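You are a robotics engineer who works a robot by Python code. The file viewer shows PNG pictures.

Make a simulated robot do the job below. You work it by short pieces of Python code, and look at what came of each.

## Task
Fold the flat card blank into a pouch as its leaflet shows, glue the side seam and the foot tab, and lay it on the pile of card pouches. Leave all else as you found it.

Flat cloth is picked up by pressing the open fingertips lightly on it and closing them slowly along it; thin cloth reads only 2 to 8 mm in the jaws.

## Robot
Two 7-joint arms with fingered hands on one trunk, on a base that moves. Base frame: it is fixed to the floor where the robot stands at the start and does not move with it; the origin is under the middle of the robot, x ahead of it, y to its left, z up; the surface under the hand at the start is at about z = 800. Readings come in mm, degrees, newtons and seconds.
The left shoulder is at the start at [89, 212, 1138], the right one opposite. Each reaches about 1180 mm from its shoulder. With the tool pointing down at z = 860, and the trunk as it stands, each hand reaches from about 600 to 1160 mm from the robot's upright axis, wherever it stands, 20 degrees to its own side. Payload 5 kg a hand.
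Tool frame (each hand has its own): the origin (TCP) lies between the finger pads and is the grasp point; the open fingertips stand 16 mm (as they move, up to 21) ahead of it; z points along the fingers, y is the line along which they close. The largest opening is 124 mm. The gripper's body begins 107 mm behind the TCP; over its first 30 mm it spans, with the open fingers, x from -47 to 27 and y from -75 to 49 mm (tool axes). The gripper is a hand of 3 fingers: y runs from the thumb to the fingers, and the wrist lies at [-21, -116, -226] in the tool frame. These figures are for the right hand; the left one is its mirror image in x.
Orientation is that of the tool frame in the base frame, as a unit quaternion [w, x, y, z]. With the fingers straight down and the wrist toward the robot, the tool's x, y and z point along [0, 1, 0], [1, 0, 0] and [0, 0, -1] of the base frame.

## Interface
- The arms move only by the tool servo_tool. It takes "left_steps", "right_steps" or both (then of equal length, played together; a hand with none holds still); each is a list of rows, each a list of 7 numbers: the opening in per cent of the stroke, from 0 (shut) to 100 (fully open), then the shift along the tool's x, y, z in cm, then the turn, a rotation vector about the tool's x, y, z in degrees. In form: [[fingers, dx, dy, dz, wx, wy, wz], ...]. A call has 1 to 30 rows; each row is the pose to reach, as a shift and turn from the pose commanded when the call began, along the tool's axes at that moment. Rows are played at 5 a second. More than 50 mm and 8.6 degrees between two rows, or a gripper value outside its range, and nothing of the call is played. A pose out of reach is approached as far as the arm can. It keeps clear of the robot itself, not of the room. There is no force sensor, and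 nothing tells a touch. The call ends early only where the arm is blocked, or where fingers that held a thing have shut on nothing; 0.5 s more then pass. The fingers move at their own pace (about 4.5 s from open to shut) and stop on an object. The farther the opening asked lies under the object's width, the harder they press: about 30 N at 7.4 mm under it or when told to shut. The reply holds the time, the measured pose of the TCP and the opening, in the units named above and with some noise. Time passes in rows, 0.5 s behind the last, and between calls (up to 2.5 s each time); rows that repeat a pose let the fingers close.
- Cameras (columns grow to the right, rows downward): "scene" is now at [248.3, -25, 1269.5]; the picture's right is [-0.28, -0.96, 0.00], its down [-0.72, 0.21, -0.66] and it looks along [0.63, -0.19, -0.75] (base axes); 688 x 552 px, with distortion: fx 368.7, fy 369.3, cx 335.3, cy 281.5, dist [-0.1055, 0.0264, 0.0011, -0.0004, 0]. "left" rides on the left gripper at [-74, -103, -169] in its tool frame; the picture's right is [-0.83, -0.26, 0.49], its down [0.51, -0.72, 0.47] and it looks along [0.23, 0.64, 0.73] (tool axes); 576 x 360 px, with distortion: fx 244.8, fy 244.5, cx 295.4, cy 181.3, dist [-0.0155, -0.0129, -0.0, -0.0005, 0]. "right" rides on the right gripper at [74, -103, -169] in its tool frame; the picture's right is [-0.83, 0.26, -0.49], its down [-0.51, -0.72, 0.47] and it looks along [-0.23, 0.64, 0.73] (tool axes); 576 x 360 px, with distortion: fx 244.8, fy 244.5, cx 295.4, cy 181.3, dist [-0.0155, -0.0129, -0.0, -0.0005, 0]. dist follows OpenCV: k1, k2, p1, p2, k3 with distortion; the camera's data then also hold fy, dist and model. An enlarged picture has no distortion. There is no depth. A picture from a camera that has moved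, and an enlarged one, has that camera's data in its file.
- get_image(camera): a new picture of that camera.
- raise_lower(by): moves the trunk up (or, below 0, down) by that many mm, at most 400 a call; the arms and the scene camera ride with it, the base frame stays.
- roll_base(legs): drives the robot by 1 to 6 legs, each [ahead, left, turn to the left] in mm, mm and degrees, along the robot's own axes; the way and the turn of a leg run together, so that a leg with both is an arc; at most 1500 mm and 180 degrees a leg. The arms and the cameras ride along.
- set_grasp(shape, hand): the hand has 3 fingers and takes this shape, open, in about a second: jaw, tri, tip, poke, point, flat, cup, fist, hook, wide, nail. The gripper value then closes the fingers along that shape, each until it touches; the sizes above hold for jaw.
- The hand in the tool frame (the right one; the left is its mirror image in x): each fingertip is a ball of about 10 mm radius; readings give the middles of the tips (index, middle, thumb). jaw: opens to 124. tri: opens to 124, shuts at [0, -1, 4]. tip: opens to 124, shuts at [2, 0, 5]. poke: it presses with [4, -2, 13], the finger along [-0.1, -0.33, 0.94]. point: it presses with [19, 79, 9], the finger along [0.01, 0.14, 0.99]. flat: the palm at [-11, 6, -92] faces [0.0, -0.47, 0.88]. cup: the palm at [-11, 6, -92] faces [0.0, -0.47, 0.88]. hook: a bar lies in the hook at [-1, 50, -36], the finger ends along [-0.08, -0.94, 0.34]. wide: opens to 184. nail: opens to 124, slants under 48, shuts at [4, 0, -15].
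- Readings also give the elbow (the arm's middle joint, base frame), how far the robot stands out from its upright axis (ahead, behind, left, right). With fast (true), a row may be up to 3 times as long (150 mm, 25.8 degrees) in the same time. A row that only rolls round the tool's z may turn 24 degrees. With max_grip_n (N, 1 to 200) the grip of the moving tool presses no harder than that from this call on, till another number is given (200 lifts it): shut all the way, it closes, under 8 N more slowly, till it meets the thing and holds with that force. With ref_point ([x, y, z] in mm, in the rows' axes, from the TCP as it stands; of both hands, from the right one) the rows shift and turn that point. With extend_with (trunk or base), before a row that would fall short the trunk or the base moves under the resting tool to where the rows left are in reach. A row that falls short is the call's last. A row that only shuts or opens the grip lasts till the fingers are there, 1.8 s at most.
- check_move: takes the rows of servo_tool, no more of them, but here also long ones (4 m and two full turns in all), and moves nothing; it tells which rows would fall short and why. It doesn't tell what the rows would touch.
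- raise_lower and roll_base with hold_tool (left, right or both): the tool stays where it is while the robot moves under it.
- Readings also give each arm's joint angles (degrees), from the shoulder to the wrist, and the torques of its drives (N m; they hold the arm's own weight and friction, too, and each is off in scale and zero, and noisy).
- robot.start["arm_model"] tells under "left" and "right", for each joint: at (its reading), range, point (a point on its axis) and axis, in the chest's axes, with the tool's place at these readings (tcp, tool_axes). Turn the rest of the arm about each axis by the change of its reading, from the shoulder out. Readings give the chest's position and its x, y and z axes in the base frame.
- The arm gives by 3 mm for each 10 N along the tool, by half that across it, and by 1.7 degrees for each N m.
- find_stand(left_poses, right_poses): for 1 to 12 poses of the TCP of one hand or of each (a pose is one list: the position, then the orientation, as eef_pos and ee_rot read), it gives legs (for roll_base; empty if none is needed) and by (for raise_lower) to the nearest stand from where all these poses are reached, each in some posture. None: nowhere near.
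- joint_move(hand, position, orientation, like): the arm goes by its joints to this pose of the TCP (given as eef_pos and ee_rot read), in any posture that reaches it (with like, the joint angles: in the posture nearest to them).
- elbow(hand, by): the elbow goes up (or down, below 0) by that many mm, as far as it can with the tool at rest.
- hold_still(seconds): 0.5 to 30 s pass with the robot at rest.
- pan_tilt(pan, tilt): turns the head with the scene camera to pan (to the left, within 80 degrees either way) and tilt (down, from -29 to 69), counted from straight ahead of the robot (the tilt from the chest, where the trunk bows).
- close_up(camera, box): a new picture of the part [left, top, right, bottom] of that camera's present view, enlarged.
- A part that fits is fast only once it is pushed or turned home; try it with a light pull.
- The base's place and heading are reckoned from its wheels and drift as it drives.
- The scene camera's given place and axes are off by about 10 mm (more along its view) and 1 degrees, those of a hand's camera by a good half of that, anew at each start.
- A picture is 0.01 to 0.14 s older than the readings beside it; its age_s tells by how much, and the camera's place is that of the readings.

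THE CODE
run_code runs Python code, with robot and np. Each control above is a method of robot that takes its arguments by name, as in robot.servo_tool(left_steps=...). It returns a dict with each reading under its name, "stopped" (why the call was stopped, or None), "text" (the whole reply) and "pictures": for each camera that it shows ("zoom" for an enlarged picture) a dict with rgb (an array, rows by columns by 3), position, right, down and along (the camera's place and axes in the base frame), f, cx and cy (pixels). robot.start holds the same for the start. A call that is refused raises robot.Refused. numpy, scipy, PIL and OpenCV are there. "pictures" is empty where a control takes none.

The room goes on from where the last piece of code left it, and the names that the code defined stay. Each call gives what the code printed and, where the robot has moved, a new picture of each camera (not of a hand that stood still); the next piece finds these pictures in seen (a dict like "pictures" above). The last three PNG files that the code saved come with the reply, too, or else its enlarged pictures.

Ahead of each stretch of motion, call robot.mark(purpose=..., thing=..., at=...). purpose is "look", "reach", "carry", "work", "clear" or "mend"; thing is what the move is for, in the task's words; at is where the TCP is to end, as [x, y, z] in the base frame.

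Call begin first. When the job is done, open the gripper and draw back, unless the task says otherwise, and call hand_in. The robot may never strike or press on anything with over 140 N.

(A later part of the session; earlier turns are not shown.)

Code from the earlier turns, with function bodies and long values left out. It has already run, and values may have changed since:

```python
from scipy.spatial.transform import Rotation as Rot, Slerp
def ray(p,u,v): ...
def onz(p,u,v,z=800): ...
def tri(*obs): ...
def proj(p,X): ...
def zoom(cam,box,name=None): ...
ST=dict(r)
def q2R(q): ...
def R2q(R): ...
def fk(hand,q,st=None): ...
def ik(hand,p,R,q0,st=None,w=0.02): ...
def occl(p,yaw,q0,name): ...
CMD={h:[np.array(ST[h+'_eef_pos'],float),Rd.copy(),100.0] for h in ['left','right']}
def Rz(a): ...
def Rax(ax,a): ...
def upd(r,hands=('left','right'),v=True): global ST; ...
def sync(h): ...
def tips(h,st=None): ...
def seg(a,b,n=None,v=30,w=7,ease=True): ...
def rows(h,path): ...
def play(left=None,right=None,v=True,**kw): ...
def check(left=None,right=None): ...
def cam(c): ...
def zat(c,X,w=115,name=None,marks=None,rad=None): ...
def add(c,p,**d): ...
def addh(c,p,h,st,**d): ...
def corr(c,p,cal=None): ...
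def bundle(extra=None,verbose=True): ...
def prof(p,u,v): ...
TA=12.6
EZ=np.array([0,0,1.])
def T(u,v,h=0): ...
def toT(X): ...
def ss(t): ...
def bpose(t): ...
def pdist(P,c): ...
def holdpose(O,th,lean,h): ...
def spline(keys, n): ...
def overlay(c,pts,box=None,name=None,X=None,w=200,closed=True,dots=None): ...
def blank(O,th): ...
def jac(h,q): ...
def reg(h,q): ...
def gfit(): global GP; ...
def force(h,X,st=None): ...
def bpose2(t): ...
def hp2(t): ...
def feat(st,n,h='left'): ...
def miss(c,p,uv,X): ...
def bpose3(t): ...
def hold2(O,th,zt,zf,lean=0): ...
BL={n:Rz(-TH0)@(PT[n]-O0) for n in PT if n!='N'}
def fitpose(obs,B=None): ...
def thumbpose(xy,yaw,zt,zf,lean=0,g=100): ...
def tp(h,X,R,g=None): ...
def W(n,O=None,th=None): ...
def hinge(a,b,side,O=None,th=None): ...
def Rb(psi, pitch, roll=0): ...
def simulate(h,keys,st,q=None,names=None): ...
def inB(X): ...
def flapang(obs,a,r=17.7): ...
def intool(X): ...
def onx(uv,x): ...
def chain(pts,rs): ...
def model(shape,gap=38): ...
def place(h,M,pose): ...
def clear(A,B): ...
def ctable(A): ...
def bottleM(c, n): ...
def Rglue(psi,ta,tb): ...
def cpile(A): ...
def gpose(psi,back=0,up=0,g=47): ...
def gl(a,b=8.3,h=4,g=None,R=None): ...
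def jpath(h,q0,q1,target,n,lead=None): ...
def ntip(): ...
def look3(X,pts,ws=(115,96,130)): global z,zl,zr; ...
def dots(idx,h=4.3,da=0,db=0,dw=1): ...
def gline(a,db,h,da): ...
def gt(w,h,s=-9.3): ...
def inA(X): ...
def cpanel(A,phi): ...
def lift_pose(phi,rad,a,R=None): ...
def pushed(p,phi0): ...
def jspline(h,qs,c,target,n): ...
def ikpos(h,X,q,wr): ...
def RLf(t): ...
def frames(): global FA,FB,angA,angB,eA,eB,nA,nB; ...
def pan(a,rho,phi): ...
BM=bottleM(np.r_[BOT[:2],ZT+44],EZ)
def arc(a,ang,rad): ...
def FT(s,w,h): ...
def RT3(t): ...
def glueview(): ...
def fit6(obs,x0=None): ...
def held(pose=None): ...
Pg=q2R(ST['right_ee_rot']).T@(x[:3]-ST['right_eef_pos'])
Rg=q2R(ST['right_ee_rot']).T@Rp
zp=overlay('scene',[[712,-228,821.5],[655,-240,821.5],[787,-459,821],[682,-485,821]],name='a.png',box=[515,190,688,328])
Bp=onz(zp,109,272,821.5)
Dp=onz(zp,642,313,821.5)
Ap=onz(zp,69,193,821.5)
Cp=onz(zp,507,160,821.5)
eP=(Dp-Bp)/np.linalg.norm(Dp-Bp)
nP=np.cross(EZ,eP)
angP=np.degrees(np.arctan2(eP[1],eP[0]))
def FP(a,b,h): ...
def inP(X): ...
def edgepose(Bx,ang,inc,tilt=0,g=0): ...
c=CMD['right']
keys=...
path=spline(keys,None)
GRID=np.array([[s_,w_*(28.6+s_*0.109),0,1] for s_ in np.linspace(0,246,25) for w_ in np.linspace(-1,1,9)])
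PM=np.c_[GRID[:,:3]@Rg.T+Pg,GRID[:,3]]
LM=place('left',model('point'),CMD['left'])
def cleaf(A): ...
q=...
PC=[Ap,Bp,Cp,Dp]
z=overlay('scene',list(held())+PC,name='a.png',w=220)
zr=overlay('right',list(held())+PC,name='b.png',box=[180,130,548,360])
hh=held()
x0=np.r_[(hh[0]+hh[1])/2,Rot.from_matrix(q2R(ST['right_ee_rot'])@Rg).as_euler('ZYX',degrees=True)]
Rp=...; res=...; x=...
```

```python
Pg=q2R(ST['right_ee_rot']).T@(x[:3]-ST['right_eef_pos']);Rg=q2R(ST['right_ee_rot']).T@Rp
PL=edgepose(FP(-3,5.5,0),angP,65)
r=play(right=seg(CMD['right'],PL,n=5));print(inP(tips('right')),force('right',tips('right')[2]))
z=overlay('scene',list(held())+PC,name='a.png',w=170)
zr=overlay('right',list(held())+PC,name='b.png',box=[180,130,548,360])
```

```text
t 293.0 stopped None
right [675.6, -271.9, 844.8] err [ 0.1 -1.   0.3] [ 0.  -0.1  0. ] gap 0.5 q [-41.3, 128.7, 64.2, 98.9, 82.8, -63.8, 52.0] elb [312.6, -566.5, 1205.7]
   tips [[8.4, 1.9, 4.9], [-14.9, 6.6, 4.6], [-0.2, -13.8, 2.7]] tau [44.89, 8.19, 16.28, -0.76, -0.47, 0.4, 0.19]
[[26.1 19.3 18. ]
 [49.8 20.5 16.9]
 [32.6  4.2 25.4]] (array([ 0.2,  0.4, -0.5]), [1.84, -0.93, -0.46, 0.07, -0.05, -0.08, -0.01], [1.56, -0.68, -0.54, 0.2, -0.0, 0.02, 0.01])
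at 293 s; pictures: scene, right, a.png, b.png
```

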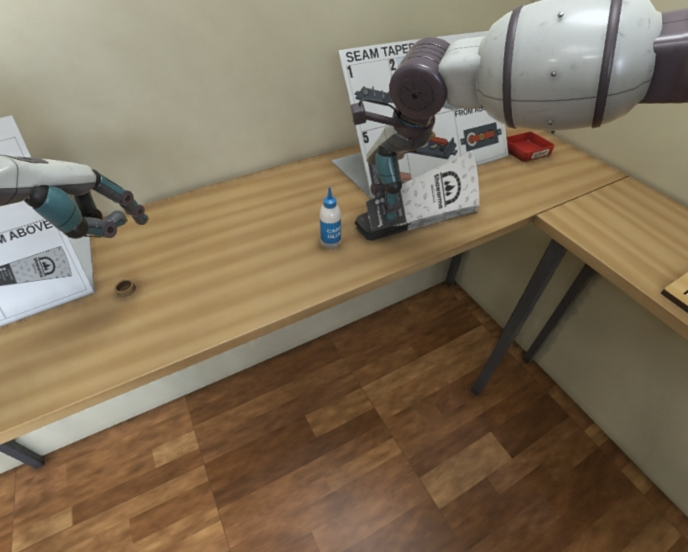

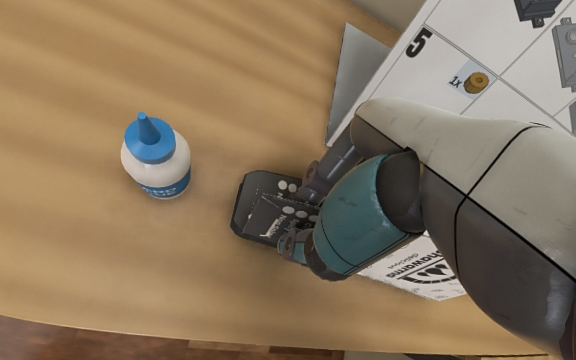

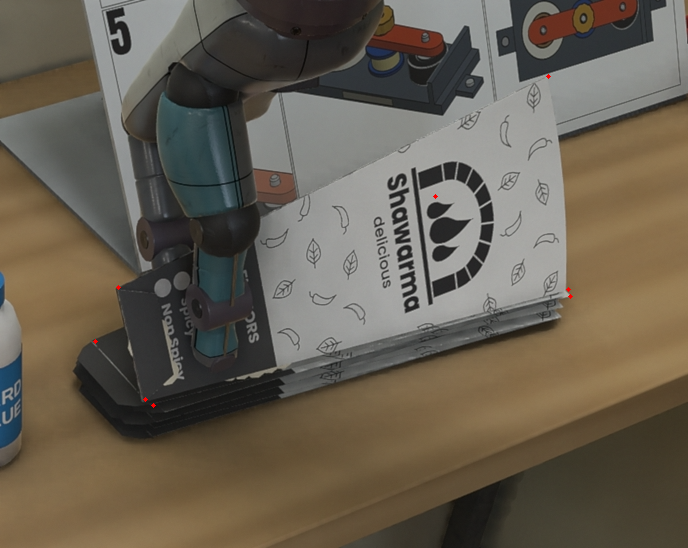

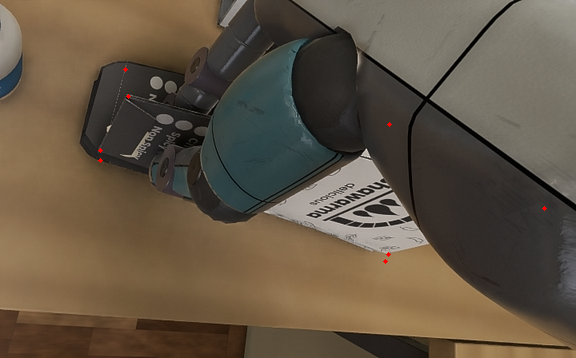

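```python
def rel(g,tb,th,p):
    yy=nP*np.cos(np.radians(p))-EZ*np.sin(np.radians(p));zz=-EZ*np.cos(np.radians(p))-nP*np.sin(np.radians(p))
    R=Rz(-4+8*min(g,50)/50)@np.array([np.cross(yy,zz),yy,zz]).T
    return [FP(32.6,tb,th)-R@[0,-(10.5+0.62*g),3.5],R,g]
print(CMD['right'][1].T@np.array([eP,nP,EZ]).T*100)
path=[rel(*a) for a in [(11,0.5,22,16),(12,-1.5,19,10),(16,-3,16,5),(20,-4,13,1),(24,-4.5,11,-1),(28,-5,10.5,-1.5),(32,-5,10.5,-1.5),(36,-5,10.5,-1.5),(40,-5,10.5,-1.5)]]
path=[[CMD['right'][0],CMD['right'][1],6]]+seg([CMD['right'][0],CMD['right'][1],9],path[0],n=2,ease=False)+path[1:]
robot.mark(purpose='clear',thing='card pouch',at=rel(66,-6,11,-1)[0].round().tolist())
r=play(right=path);print(inP(tips('right')))
z=overlay('scene',PC,name='a.png',w=170)
zr=overlay('right',PC,name='b.png',box=[180,130,548,360])
```

```text
[[-99.   13.8  -0.9]
 [ 13.3  93.3 -33.4]
 [ -3.8 -33.2 -94.2]]
t 296.5 stopped None
right [687.5, -269.9, 836.7] err [ 0.1 -2.3  0.3] [-0.   0.3 -0.1] gap 48.7 q [-42.9, 121.2, 63.5, 109.7, 58.3, -48.0, 58.2] elb [266.0, -603.5, 1184.7]
   tips [[8.1, 34.0, 5.0], [-14.7, 34.2, 4.2], [-0.1, -35.9, 2.3]] tau [39.29, 8.06, 16.8, 0.3, -1.0, 0.62, 0.34]
[[24.  63.7 10.9]
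 [46.8 64.8 11.7]
 [35.  -5.8 12.1]]
at 297 s; pictures: scene, right, a.png, b.png
```

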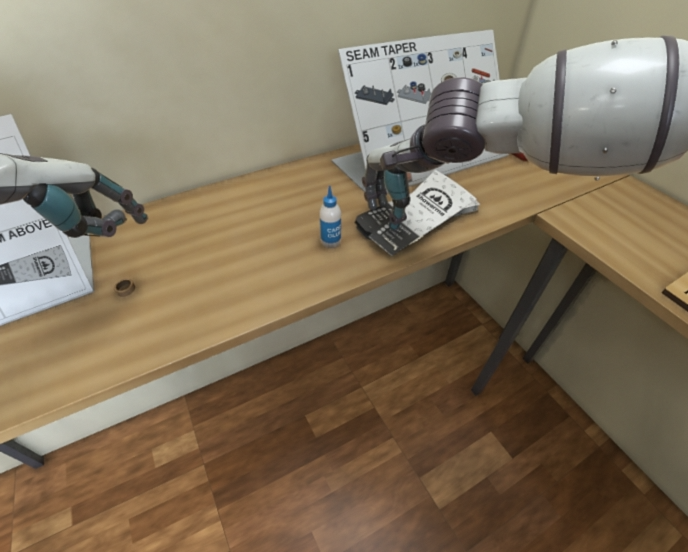

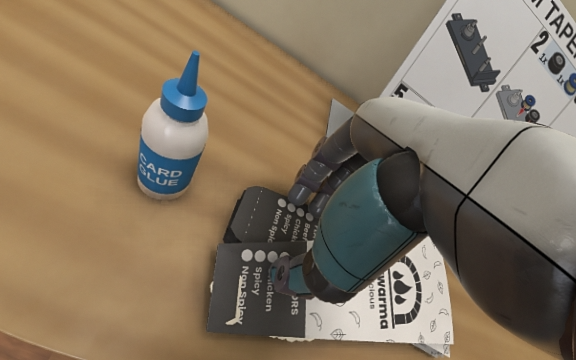

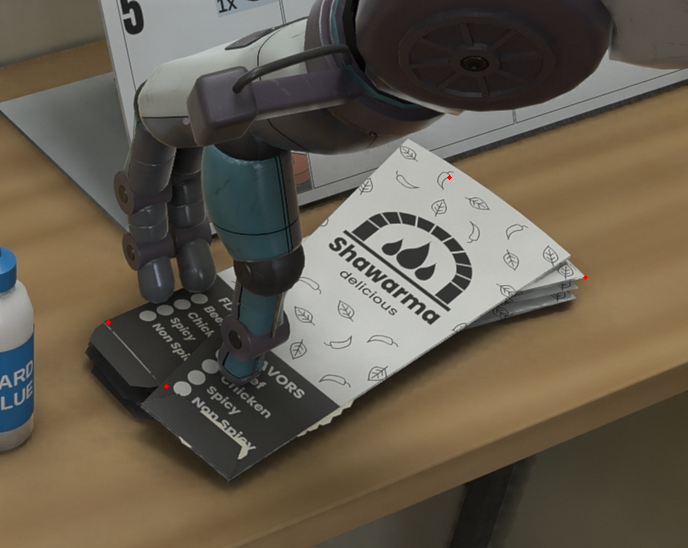

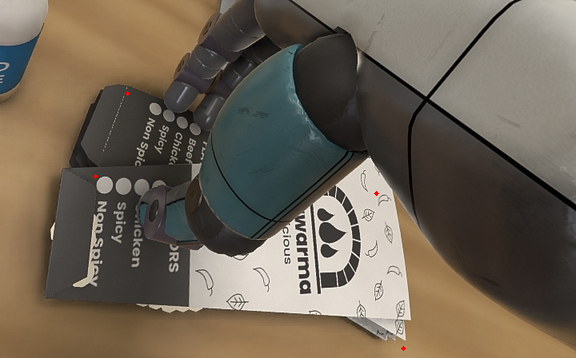

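```python
x,Rp,res=fit6([(z,'A',(141,405)),(z,'B',(229,479)),(z,'C',(404,138)),(z,'D',(571,256)),(zr,'A',(62,169)),(zr,'B',(45,298)),(zr,'D',(411,319))],[630,-240,820,-60,0,10]);print(x,res)
print(inP([x[:3]+Rp@(BL[n]*[1,1,0]) for n in 'ABCD']),inP(x[:3]+Rp@[135,-3,0]))
print((tips('right')-x[:3])@Rp)
print('pile',inP(tri((z,106,324),(zr,126,87))[0]),inP(tri((z,584,279),(zr,407,341))[0]))
```

```text
[ 623.4 -237.9  812.9  -61.4   -6.1   12.2] [-1.3  0.1 -0.4 -0.8  2.   0.5 -1.5 -3.9  0.4  2.4  0.2 -0.2 -3.8  2.3]
[[-16.3  -5.3  -2.6]
 [  7.  -56.  -14.5]
 [197.9 114.4  29. ]
 [242.1  15.8   5.7]] [120.1  19.3   5.1]
[[65.1 76.6 -3.6]
 [86.4 68.6 -3.3]
 [48.1 10.5 13.8]]
pile [-6.4 62.1 -3.1] [248.    5.4  -3.1]
at 297 s; pictures: none, as the robot has not moved
```

```python
def thp(a,tb,th,p=-24,g=48):
    yy=nP*np.cos(np.radians(p))-EZ*np.sin(np.radians(p));zz=-EZ*np.cos(np.radians(p))-nP*np.sin(np.radians(p))
    R=Rz(10)@np.array([np.cross(yy,zz),yy,zz]).T
    return [FP(a,tb,th)-R@[0,-(10.5+0.62*g),3.5],R,g]
c=CMD['right']
path=spline([c,[c[0]+EZ*16,c[1],42],thp(38,-62,20),thp(38,-66,-6)],10)
simulate('right',[c,path[-1],thp(48,-10,-4)],ST)
print([round(clear(place('right',model('jaw',58),p),BM)) for p in path+[thp(48,-10,-4)]],ctable(place('right',model('jaw',58),path[-1])))
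robot.mark(purpose='mend',thing='card pouch',at=path[-1][0].round().tolist())
r=play(right=path);print(inP(tips('right')))
z=overlay('scene',PC,name='a.png',w=190)
zr=overlay('right',PC,name='b.png',box=[180,130,548,360])
```

```text
0 [-55.6 105.9  69.5 125.1  15.5 -36.4  77.8] 0.0 elb [ 158.4 -662.1 1124.7] wr [ 441.9 -347.8  994. ]
1 [-54.2 110.8  69.3 117.1  19.3 -32.9  76. ] 0.0 elb [ 195.8 -646.7 1129.8] wr [ 498.6 -352.3  995.9]
[75, 75, 72, 68, 65, 64, 66, 67, 66, 66, 76] 4.355715441454208
t 299.5 stopped None
right [626.6, -275.8, 836.0] err [ 0.2 -1.6  0.9] [-0.2  0.3 -0.1] gap 58.6 q [-48.8, 106.9, 61.3, 124.8, 13.5, -35.7, 81.5] elb [162.7, -661.4, 1143.0]
   tips [[9.2, 39.0, 4.4], [-15.7, 38.9, 4.7], [0.5, -40.7, 3.0]] tau [30.41, 6.06, 15.56, 2.85, -1.13, 0.25, 0.33]
[[ 17.9   4.2  26.1]
 [ 42.5   8.5  25.9]
 [ 39.2 -66.8  -4.6]]
at 299 s; pictures: scene, right, a.png, b.png
```

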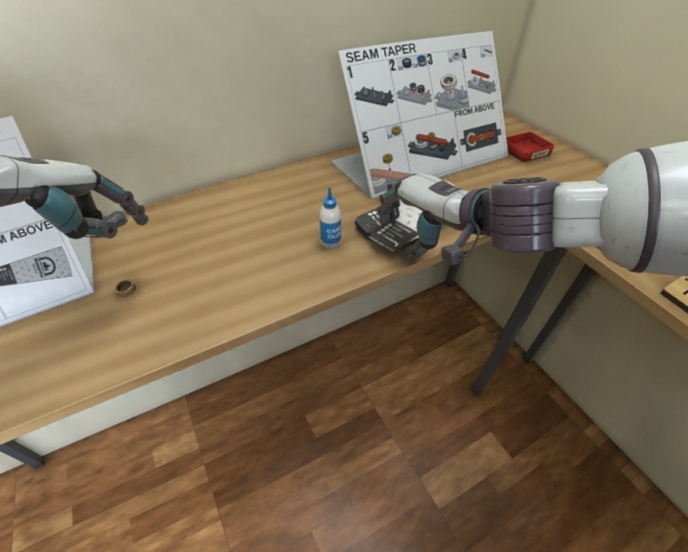

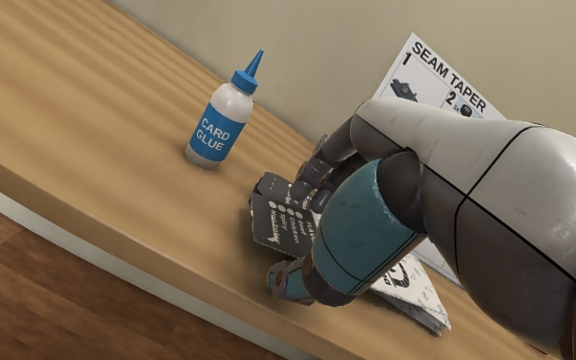

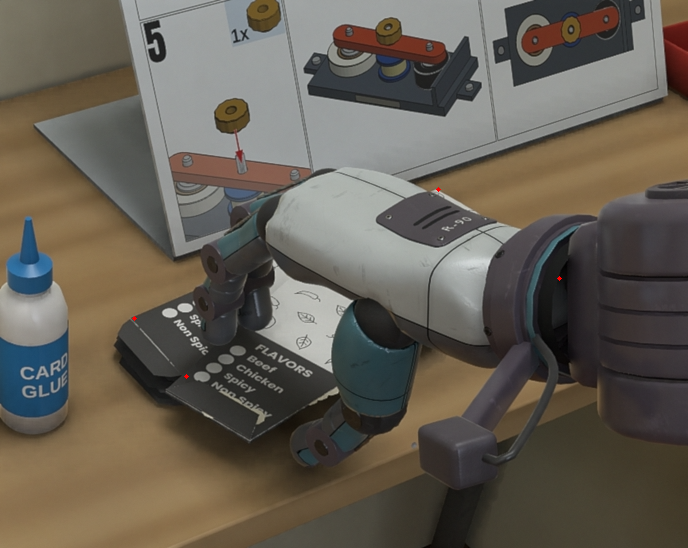

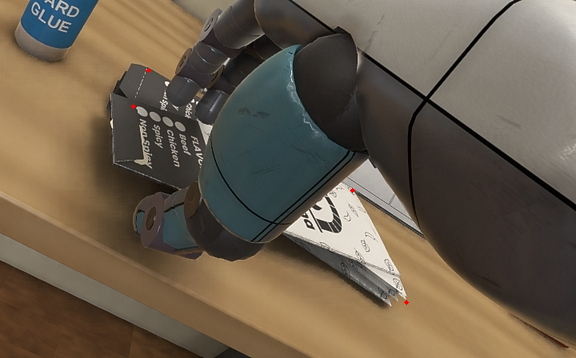

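```python
print(CMD['right'], tips('right'))
print([np.round(inP(t),1) for t in tips('right')] if not isinstance(tips('right'),dict) else tips('right'))
z1=overlay('scene',PC,name='a.png',w=190)
z2=overlay('right',PC,name='b.png',box=[180,130,548,360])
```

```text
[array([ 626.4, -274.2,  835.1]), array([[-0.3,  0.9,  0.4],
       [ 1. ,  0.2,  0.1],
       [-0. ,  0.4, -0.9]]), 48.0] [[ 660.3 -256.9  847.6]
 [ 666.9 -280.9  847.4]
 [ 591.7 -284.9  816.9]]
[array([17.9,  4.2, 26.1]), array([42.5,  8.5, 25.9]), array([ 39.2, -66.8,  -4.6])]
at 299 s; pictures: a.png, b.png
```

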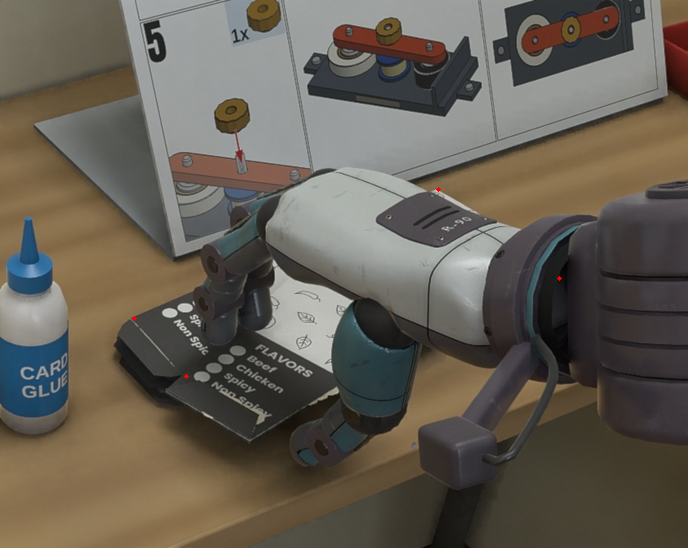

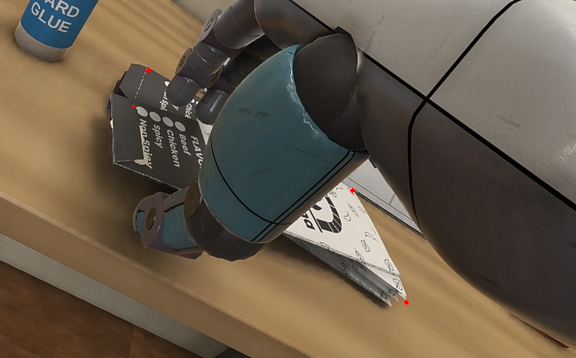

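```python
import inspect
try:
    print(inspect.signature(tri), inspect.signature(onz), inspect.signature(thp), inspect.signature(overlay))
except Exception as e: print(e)
def ray(z,px):
    d=np.array(z['along'])+np.array(z['right'])*(px[0]-z['cx'])/z['f']+np.array(z['down'])*(px[1]-z['cy'])/z['f']
    return np.array(z['position']),d/np.linalg.norm(d)
def tri2(za,pa,zb,pb):
    o1,d1=ray(za,pa);o2,d2=ray(zb,pb)
    s=np.linalg.lstsq(np.c_[d1,-d2],o2-o1,rcond=None)[0]
    X1=o1+s[0]*d1;X2=o2+s[1]*d2
    return (X1+X2)/2,np.linalg.norm(X1-X2)
X,e=tri2(z1,(250,442),z2,(113,163));print('B',inP(X),e)
X,e=tri2(z1,(165,390),z2,(111,94));print('A',inP(X),e)
print(inP(onz(z2,(407,297),819)) )
```

```text
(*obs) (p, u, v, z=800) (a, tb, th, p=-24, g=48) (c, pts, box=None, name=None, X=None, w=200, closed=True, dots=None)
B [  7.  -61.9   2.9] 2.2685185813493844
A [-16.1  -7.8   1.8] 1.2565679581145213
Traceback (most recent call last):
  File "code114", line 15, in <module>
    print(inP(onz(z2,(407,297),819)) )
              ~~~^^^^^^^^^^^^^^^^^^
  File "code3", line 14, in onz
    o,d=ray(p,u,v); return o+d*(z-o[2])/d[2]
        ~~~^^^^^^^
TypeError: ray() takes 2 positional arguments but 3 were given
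at 299 s; pictures: none, as the robot has not moved
```

```python
import cv2
def ray(p,u,v):
    fx=p['f'];fy=p.get('fy',fx) or fx
    x=(u-p['cx'])/fx;y=(v-p['cy'])/fy
    dist=p.get('dist',None)
    if dist is not None and np.any(np.array(dist)!=0):
        K=np.array([[fx,0,p['cx']],[0,fy,p['cy']],[0,0,1.]])
        x,y=cv2.undistortPoints(np.array([[[u,v]]],float),K,np.array(dist,float))[0,0]
    d=np.array(p['along'])+np.array(p['right'])*x+np.array(p['down'])*y
    return np.array(p['position'],float),d/np.linalg.norm(d)
def tri2(za,pa,zb,pb):
    o1,d1=ray(za,*pa);o2,d2=ray(zb,*pb)
    s=np.linalg.lstsq(np.c_[d1,-d2],o2-o1,rcond=None)[0]
    X1=o1+s[0]*d1;X2=o2+s[1]*d2
    return (X1+X2)/2,np.linalg.norm(X1-X2)
print(inP(onz(z2,407,297,821)))
k1=thp(38,-63,-1);k2=thp(42,-13,-1)
robot.mark(purpose='mend',thing='card pouch',at=[float(x) for x in k2[0]])
r=play(right=[k1]+seg(k1,k2,9))
print([np.round(inP(t),1) for t in tips('right')])
z1=overlay('scene',PC,name='a.png',w=190)
z2=overlay('right',PC,name='b.png',box=[180,130,548,360])
```

```text
[248.    7.1  -0.5]
t 301.7 stopped None
right [680.1, -274.2, 839.5] err [ 0.5 -1.1 -0.6] [-0.1  0.4 -0.1] gap 58.6 q [-47.4, 112.2, 61.1, 117.6, 17.0, -32.9, 81.1] elb [201.5, -642.8, 1154.5]
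   tips [[9.2, 39.0, 4.4], [-15.7, 38.9, 4.7], [0.5, -40.7, 3.0]] tau [33.81, 6.2, 16.66, 1.9, -1.19, 0.32, 0.4]
[array([21.5, 57.6, 29.6]), array([46.1, 61.9, 29.3]), array([ 42.7, -13.4,  -1.1])]
at 302 s; pictures: scene, right, a.png, b.png
```

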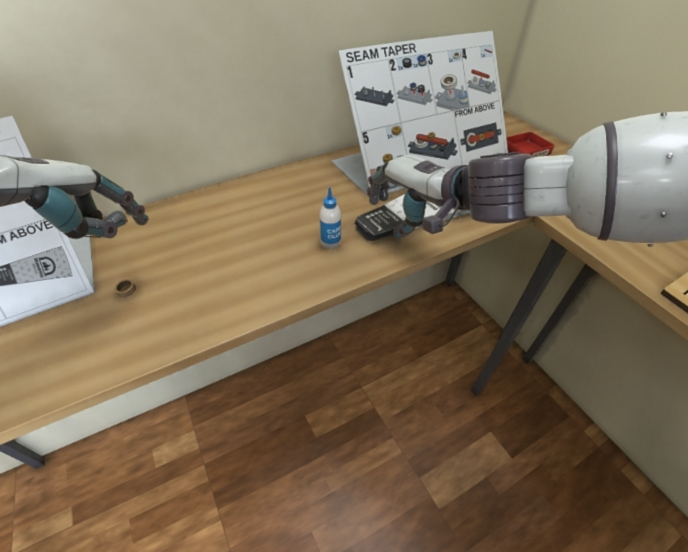

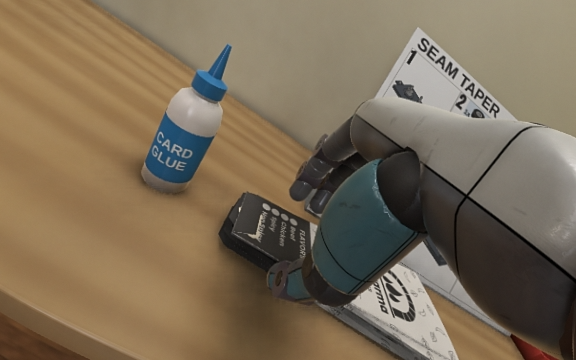

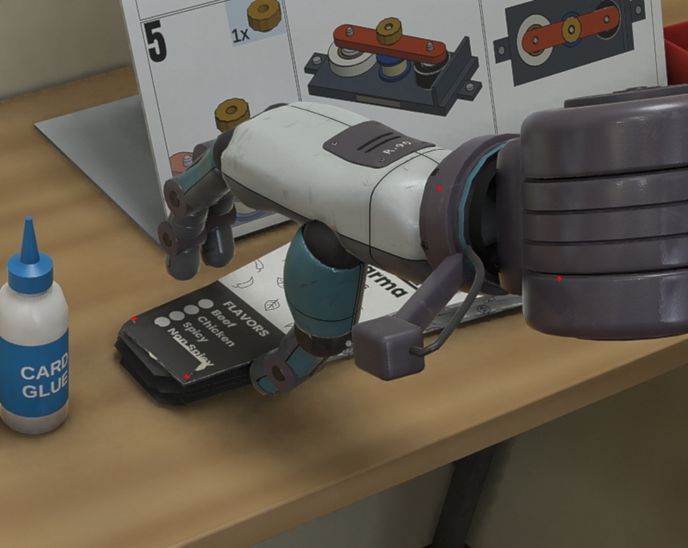

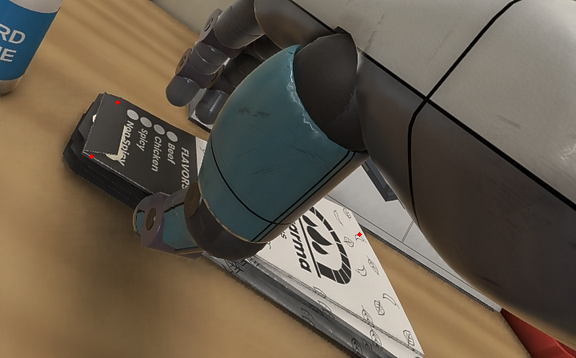

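```python
c=CMD['right']
k1=thp(42,-28,6,g=50)
k2=thp(45,-65,55,g=70)
k3=[np.array([585.,-330,965]),c[1],100.]
keys=spline([c,k1,k2,k3],9)
for k in keys: print(np.round(k[0]),round(k[2]))
try:
    print(check(right=keys))
except Exception as e: print('err',e)
```

```text
[ 671. -274.  844.] 49
[ 662. -275.  852.] 53
[ 653. -276.  872.] 60
[ 643. -277.  896.] 68
[ 631. -281.  915.] 76
[ 618. -292.  932.] 83
[ 605. -306.  947.] 90
[ 594. -319.  958.] 96
[ 585. -330.  965.] 100
every row is in reach
right fingertips at the last pose, as now bent (base frame): [[619.0, -312.0, 976.0], [626.0, -336.0, 976.0], [551.0, -341.0, 945.0]]
None
at 302 s; pictures: scene
```

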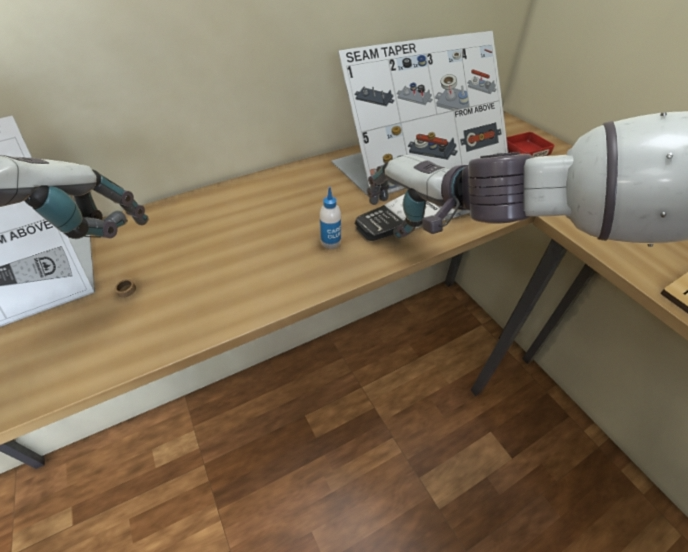

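```python
c=CMD['right']
k1=thp(42,-28,6,g=50)
k2=thp(45,-62,60,g=70)
k3=[np.array([630.,-310,1010]),c[1],100.]
keys=spline([c,k1,k2,k3],10)
check(right=keys)
robot.mark(purpose='clear',thing='card pouch',at=[float(x) for x in k3[0]])
r=play(right=keys)
r=robot.set_grasp(shape='jaw',hand='left'); print(r['text'][:600])
z1=overlay('scene',PC,name='a.png',w=190)
z2=overlay('right',PC,name='b.png',w=260)
```

```text
every row is in reach
right fingertips at the last pose, as now bent (base frame): [[664.0, -292.0, 1021.0], [671.0, -316.0, 1021.0], [596.0, -321.0, 990.0]]
t 304.2 stopped None
right [629.4, -311.4, 1009.6] err [-0.6 -1.4 -0.4] [-0.1 -0.1 -0.1] gap 109.2 q [-24.2, 101.5, 59.1, 125.8, 50.9, -38.7, 53.1] elb [109.8, -673.9, 1186.7]
   tips [[9.3, 63.5, 4.6], [-15.6, 64.7, 4.8], [-0.2, -65.7, 4.5]] tau [26.55, 22.93, 16.63, -0.19, -1.04, 0.93, 0.42]
clock: 305.1
left_eef_pos: [599.1, 199.1, 933.8]
left_ee_rot: [0.0, 0.866, 0.5, -0.001]
left_finger_gap: 115.6
left_shape: jaw
left_fingertips: [[-9.3, 71.3, 4.2], [15.2, 67.5, 4.9], [-2.2, -64.2, 4.0]]
left_joint angles: [145.5, 61.6, -113.2, 120.1, 76.8, -49.3, 34.7]
left_joint torques: [27.63, -7.91, 17.35, -2.18, -0.52, 1.26, 0.39]
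left_elbow: [234.8, 616.9, 1219.8]
right_eef_pos: [629.6, -311.2, 1009.4]
right_ee_rot: [0.127, 0.592, 0.778, 0.165]
right_finger_gap: 118.6
right_shape: jaw
right_fingertips: [[8.7, 71.2, 3.7], [-15.7, 72.6, 4.6], [0.5, -71.6, 2.3]]
right_joint angles: [-24.3,
at 305 s; pictures: scene, right, left, a.png, b.png
```

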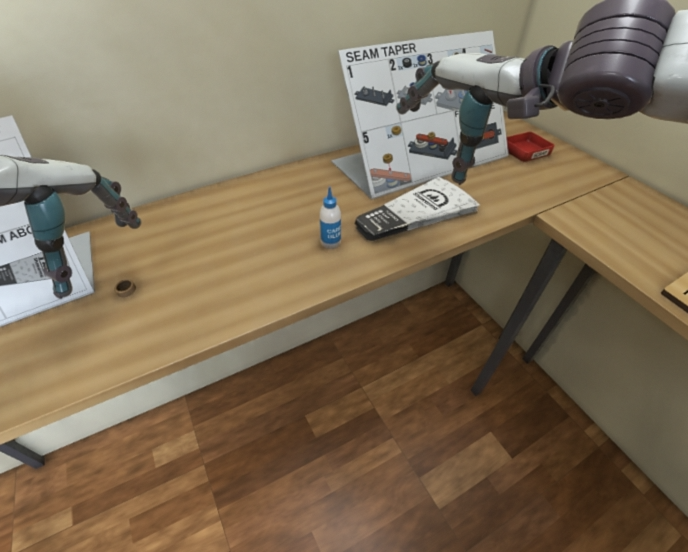

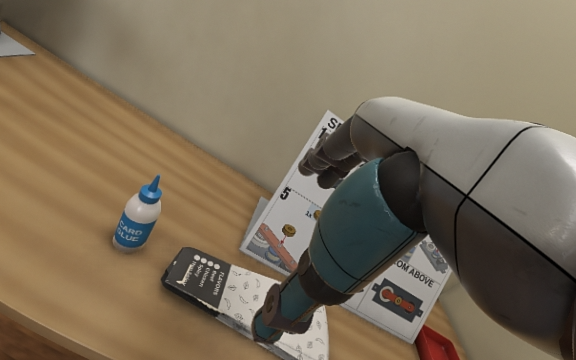

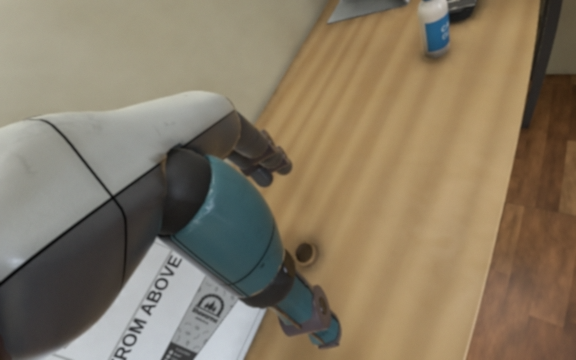

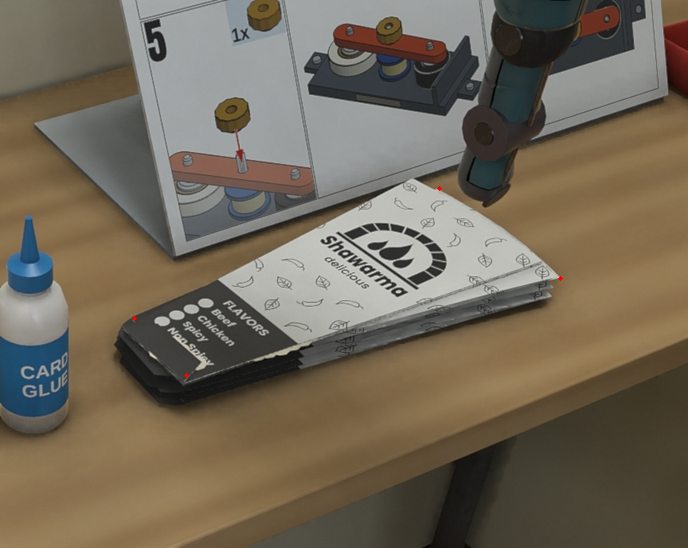

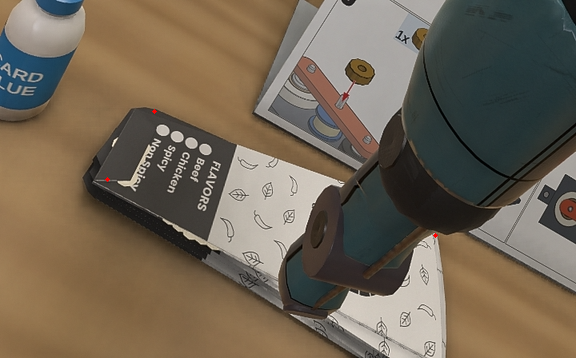

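```python
from PIL import Image
for nm,px in dict(A=(125,322),B=(186,386),C=(416,177),D=(543,262)).items(): print(nm,np.round(inP(onz(z1,*px,822)),1))
a=robot.close_up(camera='scene',box=[345,160,490,276])['pictures']['zoom'];Image.fromarray(a['rgb']).save('a.png')
b=robot.close_up(camera='scene',box=[60,160,380,416])['pictures']['zoom'];Image.fromarray(b['rgb']).save('b.png')
Image.fromarray(robot.start['pictures']['scene']['rgb']).save('c.png')
```

```text
A [-12.7  55.2   0.5]
B [-4.4 -8.7  0.5]
C [223.3 126.4   0.5]
D [242.3  16.5   0.5]
at 305 s; pictures: a.png, b.png, c.png
```

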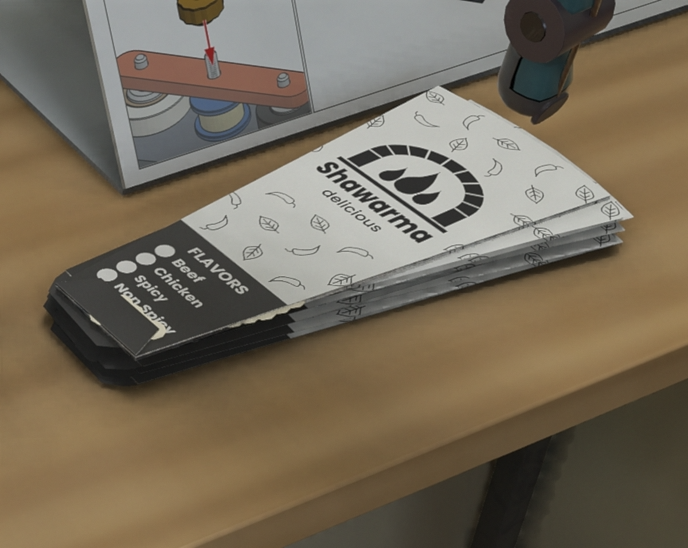

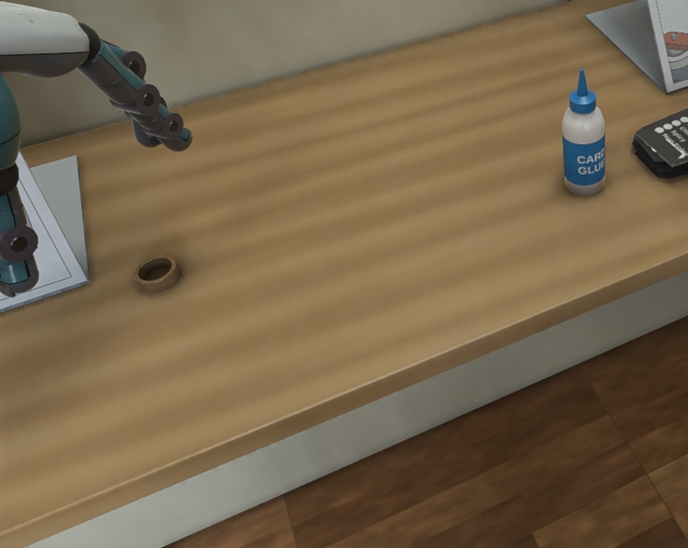

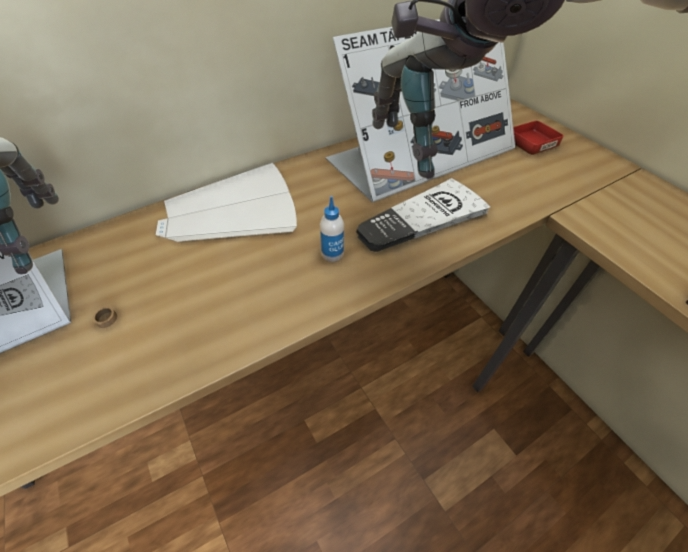

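Request:
hand_in()

```text
Handed in.
```

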